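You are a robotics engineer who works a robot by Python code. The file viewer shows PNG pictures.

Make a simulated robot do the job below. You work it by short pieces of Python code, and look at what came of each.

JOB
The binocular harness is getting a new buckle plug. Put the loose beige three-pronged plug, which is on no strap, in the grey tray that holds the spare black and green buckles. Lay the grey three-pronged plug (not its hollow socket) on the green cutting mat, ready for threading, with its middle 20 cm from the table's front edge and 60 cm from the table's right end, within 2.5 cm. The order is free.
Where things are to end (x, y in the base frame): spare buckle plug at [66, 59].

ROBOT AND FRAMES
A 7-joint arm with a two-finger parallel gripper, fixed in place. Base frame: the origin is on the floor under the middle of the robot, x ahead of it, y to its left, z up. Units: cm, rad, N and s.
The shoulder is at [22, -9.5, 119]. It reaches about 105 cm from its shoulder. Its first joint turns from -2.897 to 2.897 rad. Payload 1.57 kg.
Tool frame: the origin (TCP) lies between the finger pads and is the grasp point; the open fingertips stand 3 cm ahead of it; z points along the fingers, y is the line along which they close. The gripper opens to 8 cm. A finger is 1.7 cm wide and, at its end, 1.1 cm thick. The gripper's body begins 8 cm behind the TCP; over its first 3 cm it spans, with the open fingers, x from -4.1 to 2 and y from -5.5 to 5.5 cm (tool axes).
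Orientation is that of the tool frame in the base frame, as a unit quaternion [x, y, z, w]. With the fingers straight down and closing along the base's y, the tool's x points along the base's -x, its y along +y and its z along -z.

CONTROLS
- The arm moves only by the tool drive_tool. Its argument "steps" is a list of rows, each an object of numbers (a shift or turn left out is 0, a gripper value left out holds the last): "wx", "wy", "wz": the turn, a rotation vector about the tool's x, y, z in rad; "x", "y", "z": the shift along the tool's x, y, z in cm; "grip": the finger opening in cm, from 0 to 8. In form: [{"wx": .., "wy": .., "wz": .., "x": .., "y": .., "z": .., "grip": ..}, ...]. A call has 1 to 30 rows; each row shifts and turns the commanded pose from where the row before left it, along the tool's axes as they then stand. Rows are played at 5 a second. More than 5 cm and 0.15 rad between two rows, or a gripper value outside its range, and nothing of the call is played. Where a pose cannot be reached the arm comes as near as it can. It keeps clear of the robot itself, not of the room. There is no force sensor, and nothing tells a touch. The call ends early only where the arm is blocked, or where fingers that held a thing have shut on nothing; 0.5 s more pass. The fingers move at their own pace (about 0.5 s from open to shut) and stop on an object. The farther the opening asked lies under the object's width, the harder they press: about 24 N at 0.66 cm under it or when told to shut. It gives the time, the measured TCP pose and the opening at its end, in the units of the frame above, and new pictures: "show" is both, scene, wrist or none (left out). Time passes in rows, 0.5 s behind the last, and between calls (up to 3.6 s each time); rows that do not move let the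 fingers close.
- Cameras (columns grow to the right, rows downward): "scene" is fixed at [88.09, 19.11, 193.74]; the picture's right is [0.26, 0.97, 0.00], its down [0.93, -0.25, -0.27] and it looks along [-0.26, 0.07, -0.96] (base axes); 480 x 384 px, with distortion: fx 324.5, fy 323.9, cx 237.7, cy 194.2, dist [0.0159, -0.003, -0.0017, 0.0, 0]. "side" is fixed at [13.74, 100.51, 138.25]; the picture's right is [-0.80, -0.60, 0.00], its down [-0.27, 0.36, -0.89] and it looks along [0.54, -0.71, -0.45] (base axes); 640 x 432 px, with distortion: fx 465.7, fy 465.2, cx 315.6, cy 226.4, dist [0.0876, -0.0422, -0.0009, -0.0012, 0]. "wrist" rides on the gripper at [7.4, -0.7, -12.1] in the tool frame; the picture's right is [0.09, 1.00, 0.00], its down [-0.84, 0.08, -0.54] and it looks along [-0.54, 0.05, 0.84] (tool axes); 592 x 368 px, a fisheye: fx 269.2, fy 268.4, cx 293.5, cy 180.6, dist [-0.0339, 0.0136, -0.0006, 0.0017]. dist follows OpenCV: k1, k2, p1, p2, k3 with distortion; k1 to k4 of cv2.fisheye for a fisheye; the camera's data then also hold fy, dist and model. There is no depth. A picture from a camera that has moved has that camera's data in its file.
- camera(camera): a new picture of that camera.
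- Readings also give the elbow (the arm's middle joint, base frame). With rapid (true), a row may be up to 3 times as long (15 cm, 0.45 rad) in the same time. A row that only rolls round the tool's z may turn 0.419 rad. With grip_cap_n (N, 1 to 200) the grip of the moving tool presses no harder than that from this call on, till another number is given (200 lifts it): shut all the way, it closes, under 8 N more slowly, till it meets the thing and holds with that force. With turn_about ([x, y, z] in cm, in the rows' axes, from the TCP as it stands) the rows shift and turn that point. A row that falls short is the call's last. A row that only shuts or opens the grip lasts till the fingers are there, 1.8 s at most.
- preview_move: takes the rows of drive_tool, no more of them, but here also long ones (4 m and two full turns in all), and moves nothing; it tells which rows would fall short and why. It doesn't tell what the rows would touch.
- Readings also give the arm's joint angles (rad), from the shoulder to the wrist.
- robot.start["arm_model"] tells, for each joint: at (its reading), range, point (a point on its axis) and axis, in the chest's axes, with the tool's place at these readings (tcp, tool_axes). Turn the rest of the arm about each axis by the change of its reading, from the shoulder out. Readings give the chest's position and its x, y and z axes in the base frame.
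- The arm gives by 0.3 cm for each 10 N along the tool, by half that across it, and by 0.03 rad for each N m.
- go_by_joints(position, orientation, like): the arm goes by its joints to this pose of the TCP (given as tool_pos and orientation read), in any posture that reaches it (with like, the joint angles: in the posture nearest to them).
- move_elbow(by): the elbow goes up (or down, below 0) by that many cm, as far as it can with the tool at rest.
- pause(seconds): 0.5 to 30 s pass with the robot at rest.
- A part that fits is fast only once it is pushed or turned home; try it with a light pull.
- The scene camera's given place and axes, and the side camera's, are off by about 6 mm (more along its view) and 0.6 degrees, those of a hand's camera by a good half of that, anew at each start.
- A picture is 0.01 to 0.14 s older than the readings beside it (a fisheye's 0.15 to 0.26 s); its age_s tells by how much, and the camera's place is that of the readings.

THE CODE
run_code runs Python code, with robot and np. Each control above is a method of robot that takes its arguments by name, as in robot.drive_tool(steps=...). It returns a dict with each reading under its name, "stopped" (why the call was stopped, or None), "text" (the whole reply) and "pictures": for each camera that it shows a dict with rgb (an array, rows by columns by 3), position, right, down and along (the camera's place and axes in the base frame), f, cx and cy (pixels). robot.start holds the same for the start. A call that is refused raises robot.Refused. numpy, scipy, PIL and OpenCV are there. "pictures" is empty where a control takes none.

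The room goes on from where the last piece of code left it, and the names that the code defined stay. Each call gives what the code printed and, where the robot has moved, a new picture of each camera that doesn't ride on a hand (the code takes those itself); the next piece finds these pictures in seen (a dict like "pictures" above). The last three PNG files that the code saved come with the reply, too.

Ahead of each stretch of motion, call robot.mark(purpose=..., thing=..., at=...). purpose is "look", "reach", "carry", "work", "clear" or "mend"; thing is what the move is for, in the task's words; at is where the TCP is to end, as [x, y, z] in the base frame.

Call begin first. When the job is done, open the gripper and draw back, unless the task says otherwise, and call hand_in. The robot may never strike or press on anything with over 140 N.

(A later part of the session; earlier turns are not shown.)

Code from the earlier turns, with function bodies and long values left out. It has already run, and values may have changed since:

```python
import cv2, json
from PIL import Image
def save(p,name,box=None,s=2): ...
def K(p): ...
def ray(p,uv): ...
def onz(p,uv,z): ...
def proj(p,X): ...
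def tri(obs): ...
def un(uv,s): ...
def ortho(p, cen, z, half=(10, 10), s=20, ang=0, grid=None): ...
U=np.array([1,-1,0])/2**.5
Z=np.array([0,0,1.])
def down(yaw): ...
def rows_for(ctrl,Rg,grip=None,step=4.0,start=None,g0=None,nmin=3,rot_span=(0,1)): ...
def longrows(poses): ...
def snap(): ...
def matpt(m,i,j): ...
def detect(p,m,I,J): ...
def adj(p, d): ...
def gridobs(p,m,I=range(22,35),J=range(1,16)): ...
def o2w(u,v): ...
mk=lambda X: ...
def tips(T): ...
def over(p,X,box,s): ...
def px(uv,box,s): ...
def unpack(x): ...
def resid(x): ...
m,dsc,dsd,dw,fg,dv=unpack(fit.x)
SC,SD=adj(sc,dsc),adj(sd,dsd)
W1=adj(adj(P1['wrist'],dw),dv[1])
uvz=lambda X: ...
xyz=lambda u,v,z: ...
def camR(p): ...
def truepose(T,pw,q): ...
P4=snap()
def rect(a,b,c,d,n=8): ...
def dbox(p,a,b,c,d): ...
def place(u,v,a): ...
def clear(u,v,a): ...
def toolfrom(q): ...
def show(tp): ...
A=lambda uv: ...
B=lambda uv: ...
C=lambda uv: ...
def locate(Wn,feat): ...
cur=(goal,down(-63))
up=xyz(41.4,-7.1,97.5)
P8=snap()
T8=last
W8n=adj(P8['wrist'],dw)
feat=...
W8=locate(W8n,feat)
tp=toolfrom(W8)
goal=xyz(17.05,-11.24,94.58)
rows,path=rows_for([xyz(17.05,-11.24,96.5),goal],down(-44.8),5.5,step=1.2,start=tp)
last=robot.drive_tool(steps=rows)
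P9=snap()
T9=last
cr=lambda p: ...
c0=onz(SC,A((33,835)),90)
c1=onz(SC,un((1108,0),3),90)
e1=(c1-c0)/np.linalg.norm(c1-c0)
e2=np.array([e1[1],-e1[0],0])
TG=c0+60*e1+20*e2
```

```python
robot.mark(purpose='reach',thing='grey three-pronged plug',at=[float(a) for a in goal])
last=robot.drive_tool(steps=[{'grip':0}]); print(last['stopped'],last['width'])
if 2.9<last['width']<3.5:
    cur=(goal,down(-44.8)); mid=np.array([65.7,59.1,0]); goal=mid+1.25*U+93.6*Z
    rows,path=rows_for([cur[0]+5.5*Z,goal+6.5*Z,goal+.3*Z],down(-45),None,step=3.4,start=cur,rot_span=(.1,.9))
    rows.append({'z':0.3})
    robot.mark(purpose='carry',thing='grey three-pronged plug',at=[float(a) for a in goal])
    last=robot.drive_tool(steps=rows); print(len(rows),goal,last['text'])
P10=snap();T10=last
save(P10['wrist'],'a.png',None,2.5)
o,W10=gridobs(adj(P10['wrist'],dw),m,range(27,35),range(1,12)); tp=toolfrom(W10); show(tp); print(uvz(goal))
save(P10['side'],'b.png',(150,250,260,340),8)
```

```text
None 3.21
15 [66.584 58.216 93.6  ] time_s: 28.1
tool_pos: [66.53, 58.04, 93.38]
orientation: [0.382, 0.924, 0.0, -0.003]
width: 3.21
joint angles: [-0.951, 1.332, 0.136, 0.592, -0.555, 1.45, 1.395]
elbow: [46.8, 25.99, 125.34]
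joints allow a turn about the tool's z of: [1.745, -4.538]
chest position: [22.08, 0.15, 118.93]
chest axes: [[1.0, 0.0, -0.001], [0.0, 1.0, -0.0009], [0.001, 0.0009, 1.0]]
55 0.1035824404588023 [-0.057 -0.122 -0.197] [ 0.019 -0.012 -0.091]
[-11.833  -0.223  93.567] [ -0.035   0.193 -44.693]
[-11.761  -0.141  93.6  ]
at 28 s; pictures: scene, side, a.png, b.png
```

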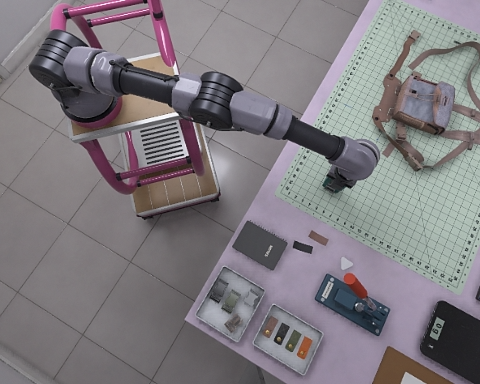

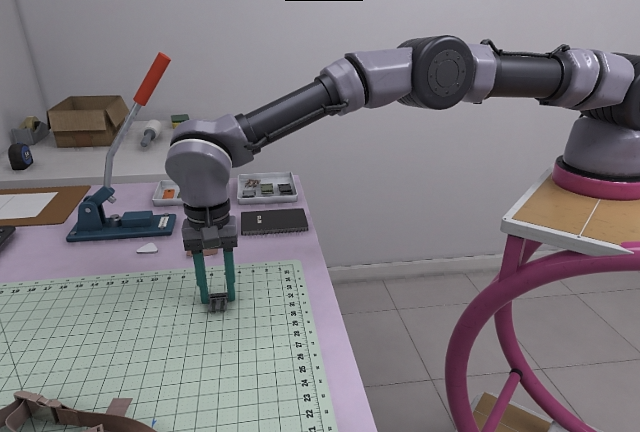

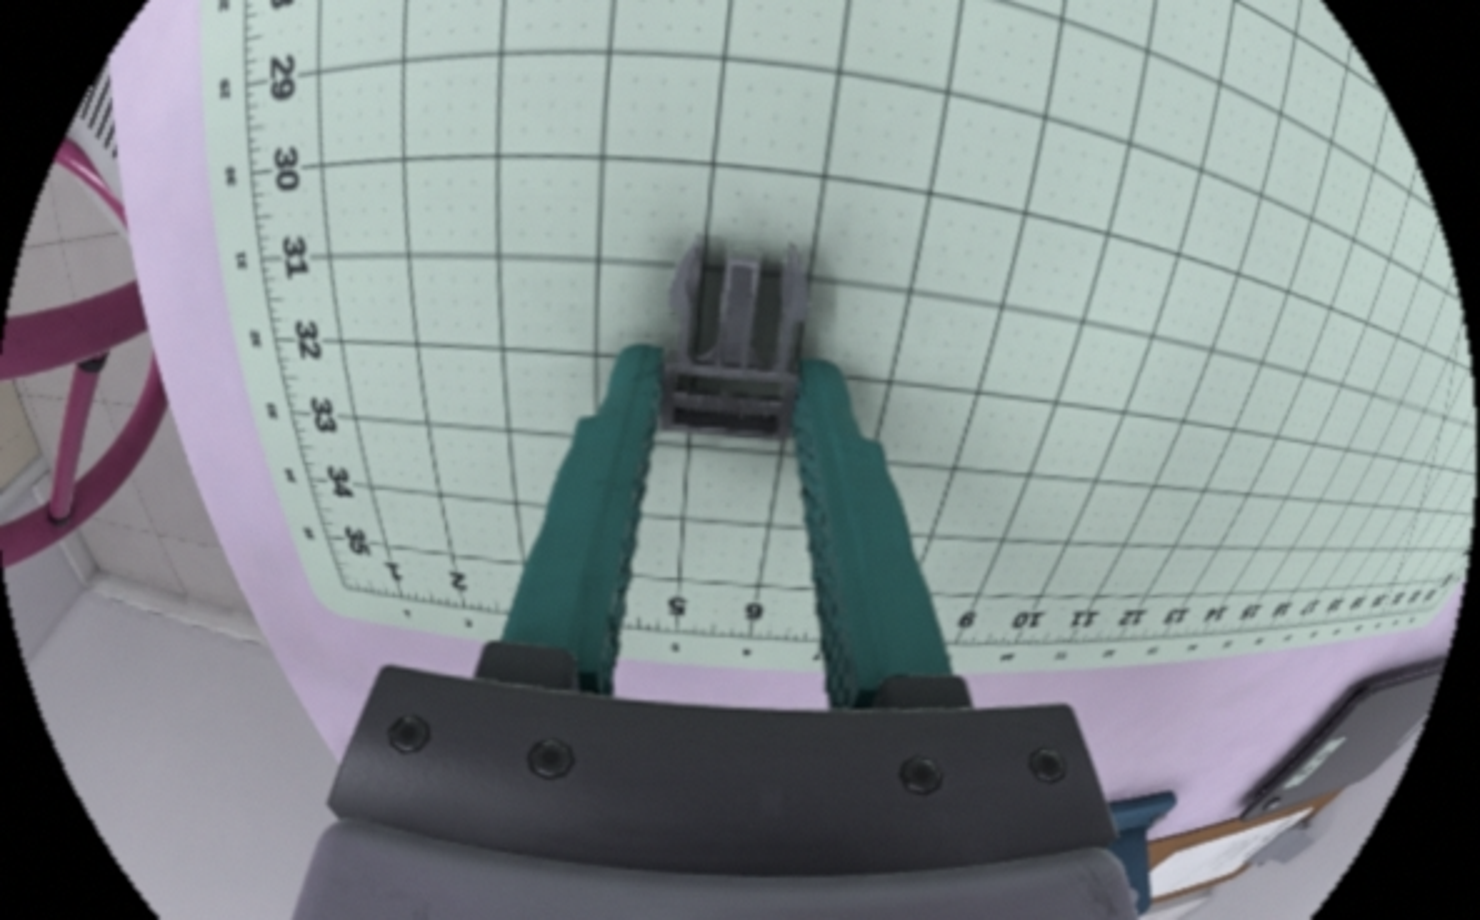

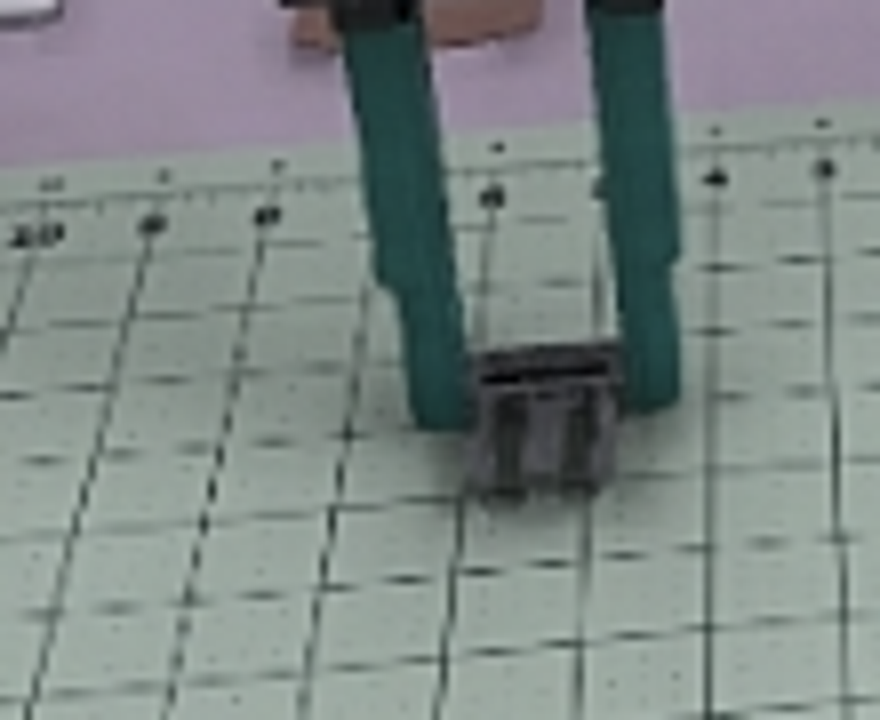

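```python
end=np.array([58.,44.,110.])
rows,path=rows_for([tp[0]+10*Z,end],tp[1],8.0,step=3.5,start=tp)
rows[0]['grip']=5.0
robot.mark(purpose='clear',thing='grey three-pronged plug',at=[float(a) for a in end])
last=robot.drive_tool(steps=[{'grip':5.0}]+rows); print(last['text'])
PF=snap(); SCf,SDf=adj(PF['scene'],dsc),adj(PF['side'],dsd)
Image.fromarray(np.hstack([ortho(p,TG,90.9,(5,5),45,-45,1) for p in(SCf,SDf,adj(PF['wrist'],dw))])).save('a.png')
Image.fromarray(np.vstack([ortho(p,(75,50),90,(55,26),12,-45) for p in(SC,SCf)])).save('b.png')
save(PF['side'],'c.png',(140,160,330,325),6)
```

```text
time_s: 31.4
tool_pos: [58.03, 43.82, 109.88]
orientation: [0.381, 0.924, -0.001, -0.002]
width: 8.0
joint angles: [-0.846, 0.675, 0.199, 1.497, -0.459, 1.155, 1.55]
elbow: [41.39, 13.77, 150.34]
joints allow a turn about the tool's z of: [3.316, -4.887]
chest position: [22.07, 0.11, 118.93]
chest axes: [[1.0, -0.0001, -0.0009], [0.0001, 1.0, -0.0006], [0.0009, 0.0006, 1.0]]
at 31 s; pictures: scene, side, a.png, b.png, c.png
```

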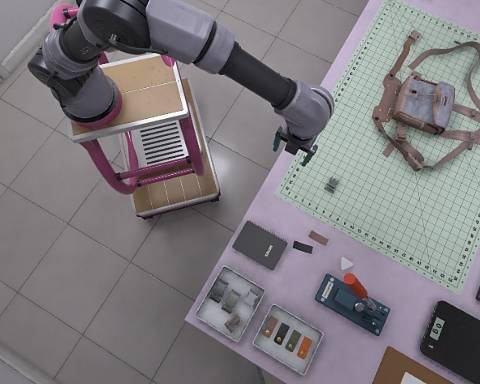

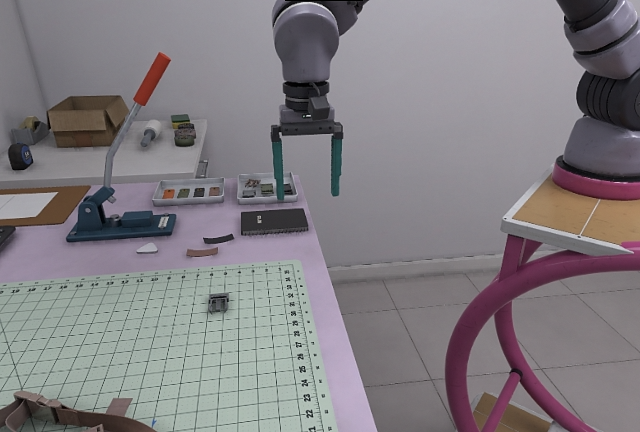

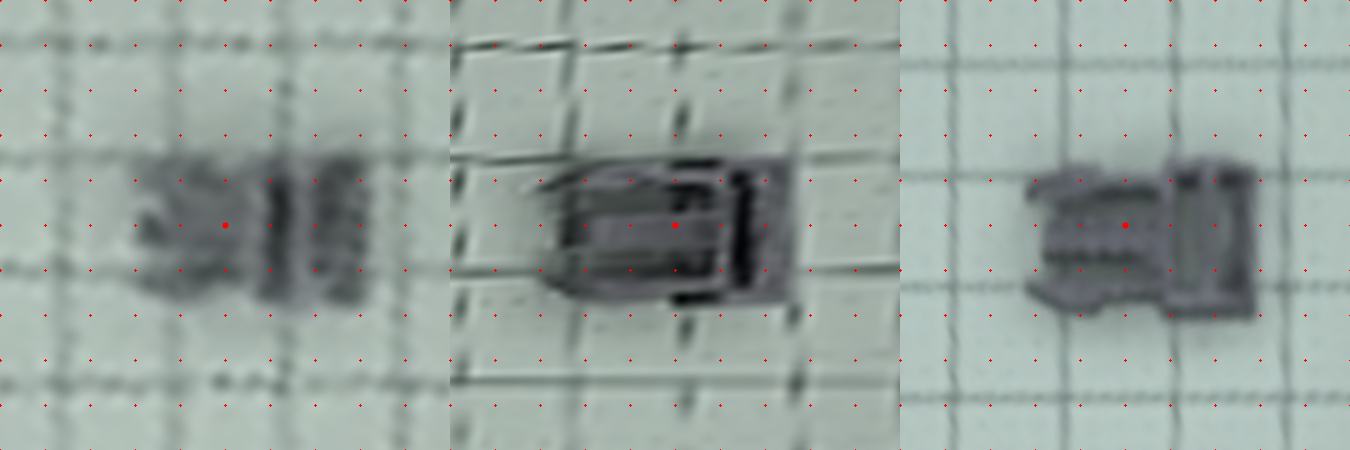

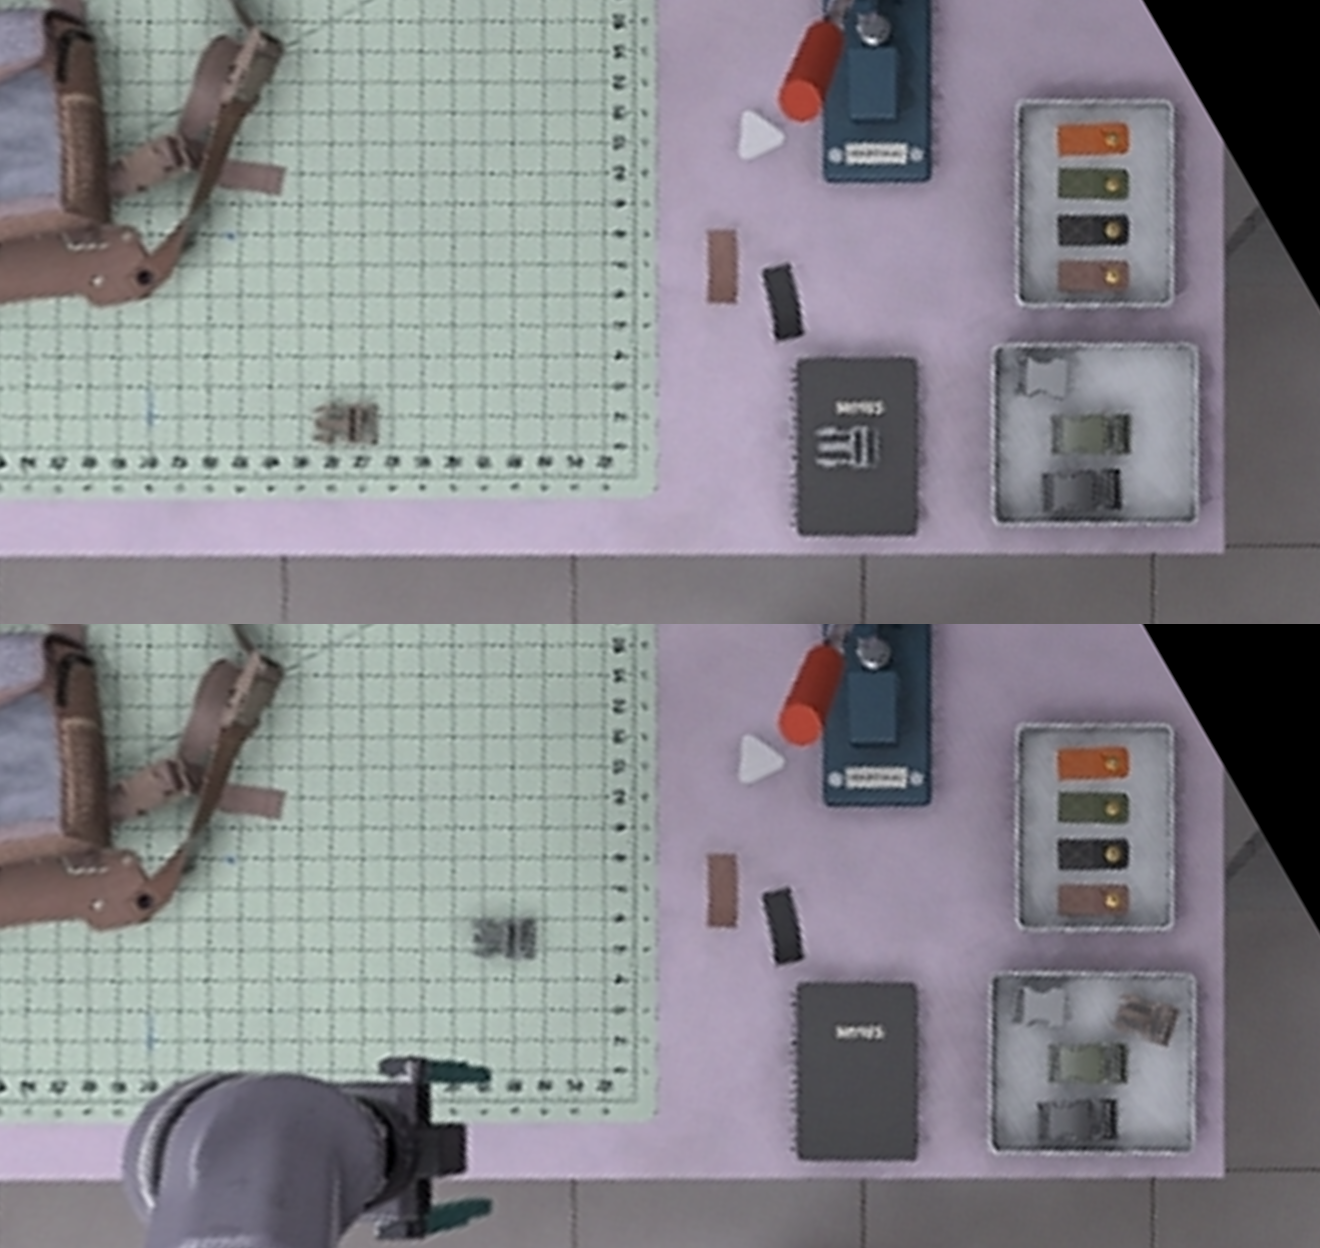

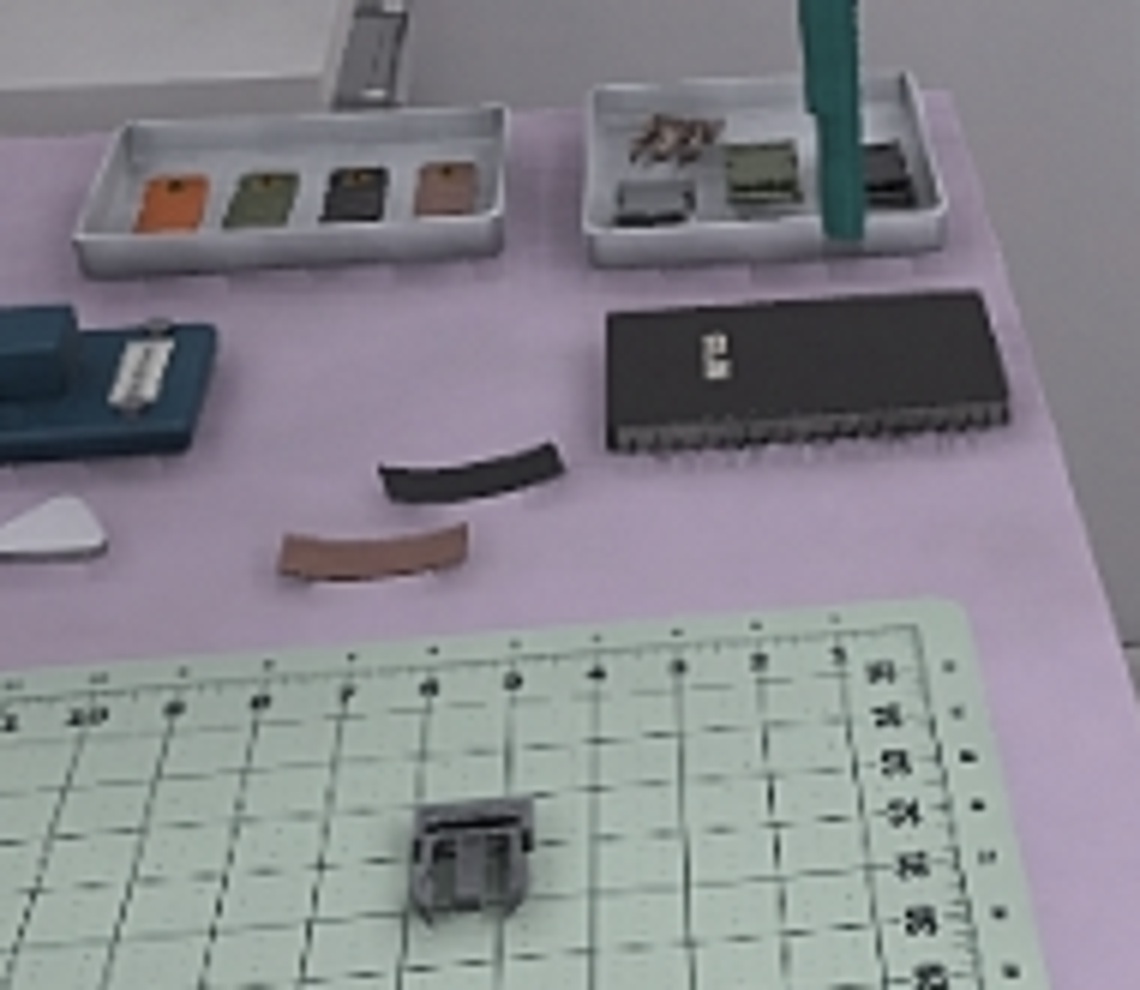

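Request:
hand_in()

```text
Handed in.
```

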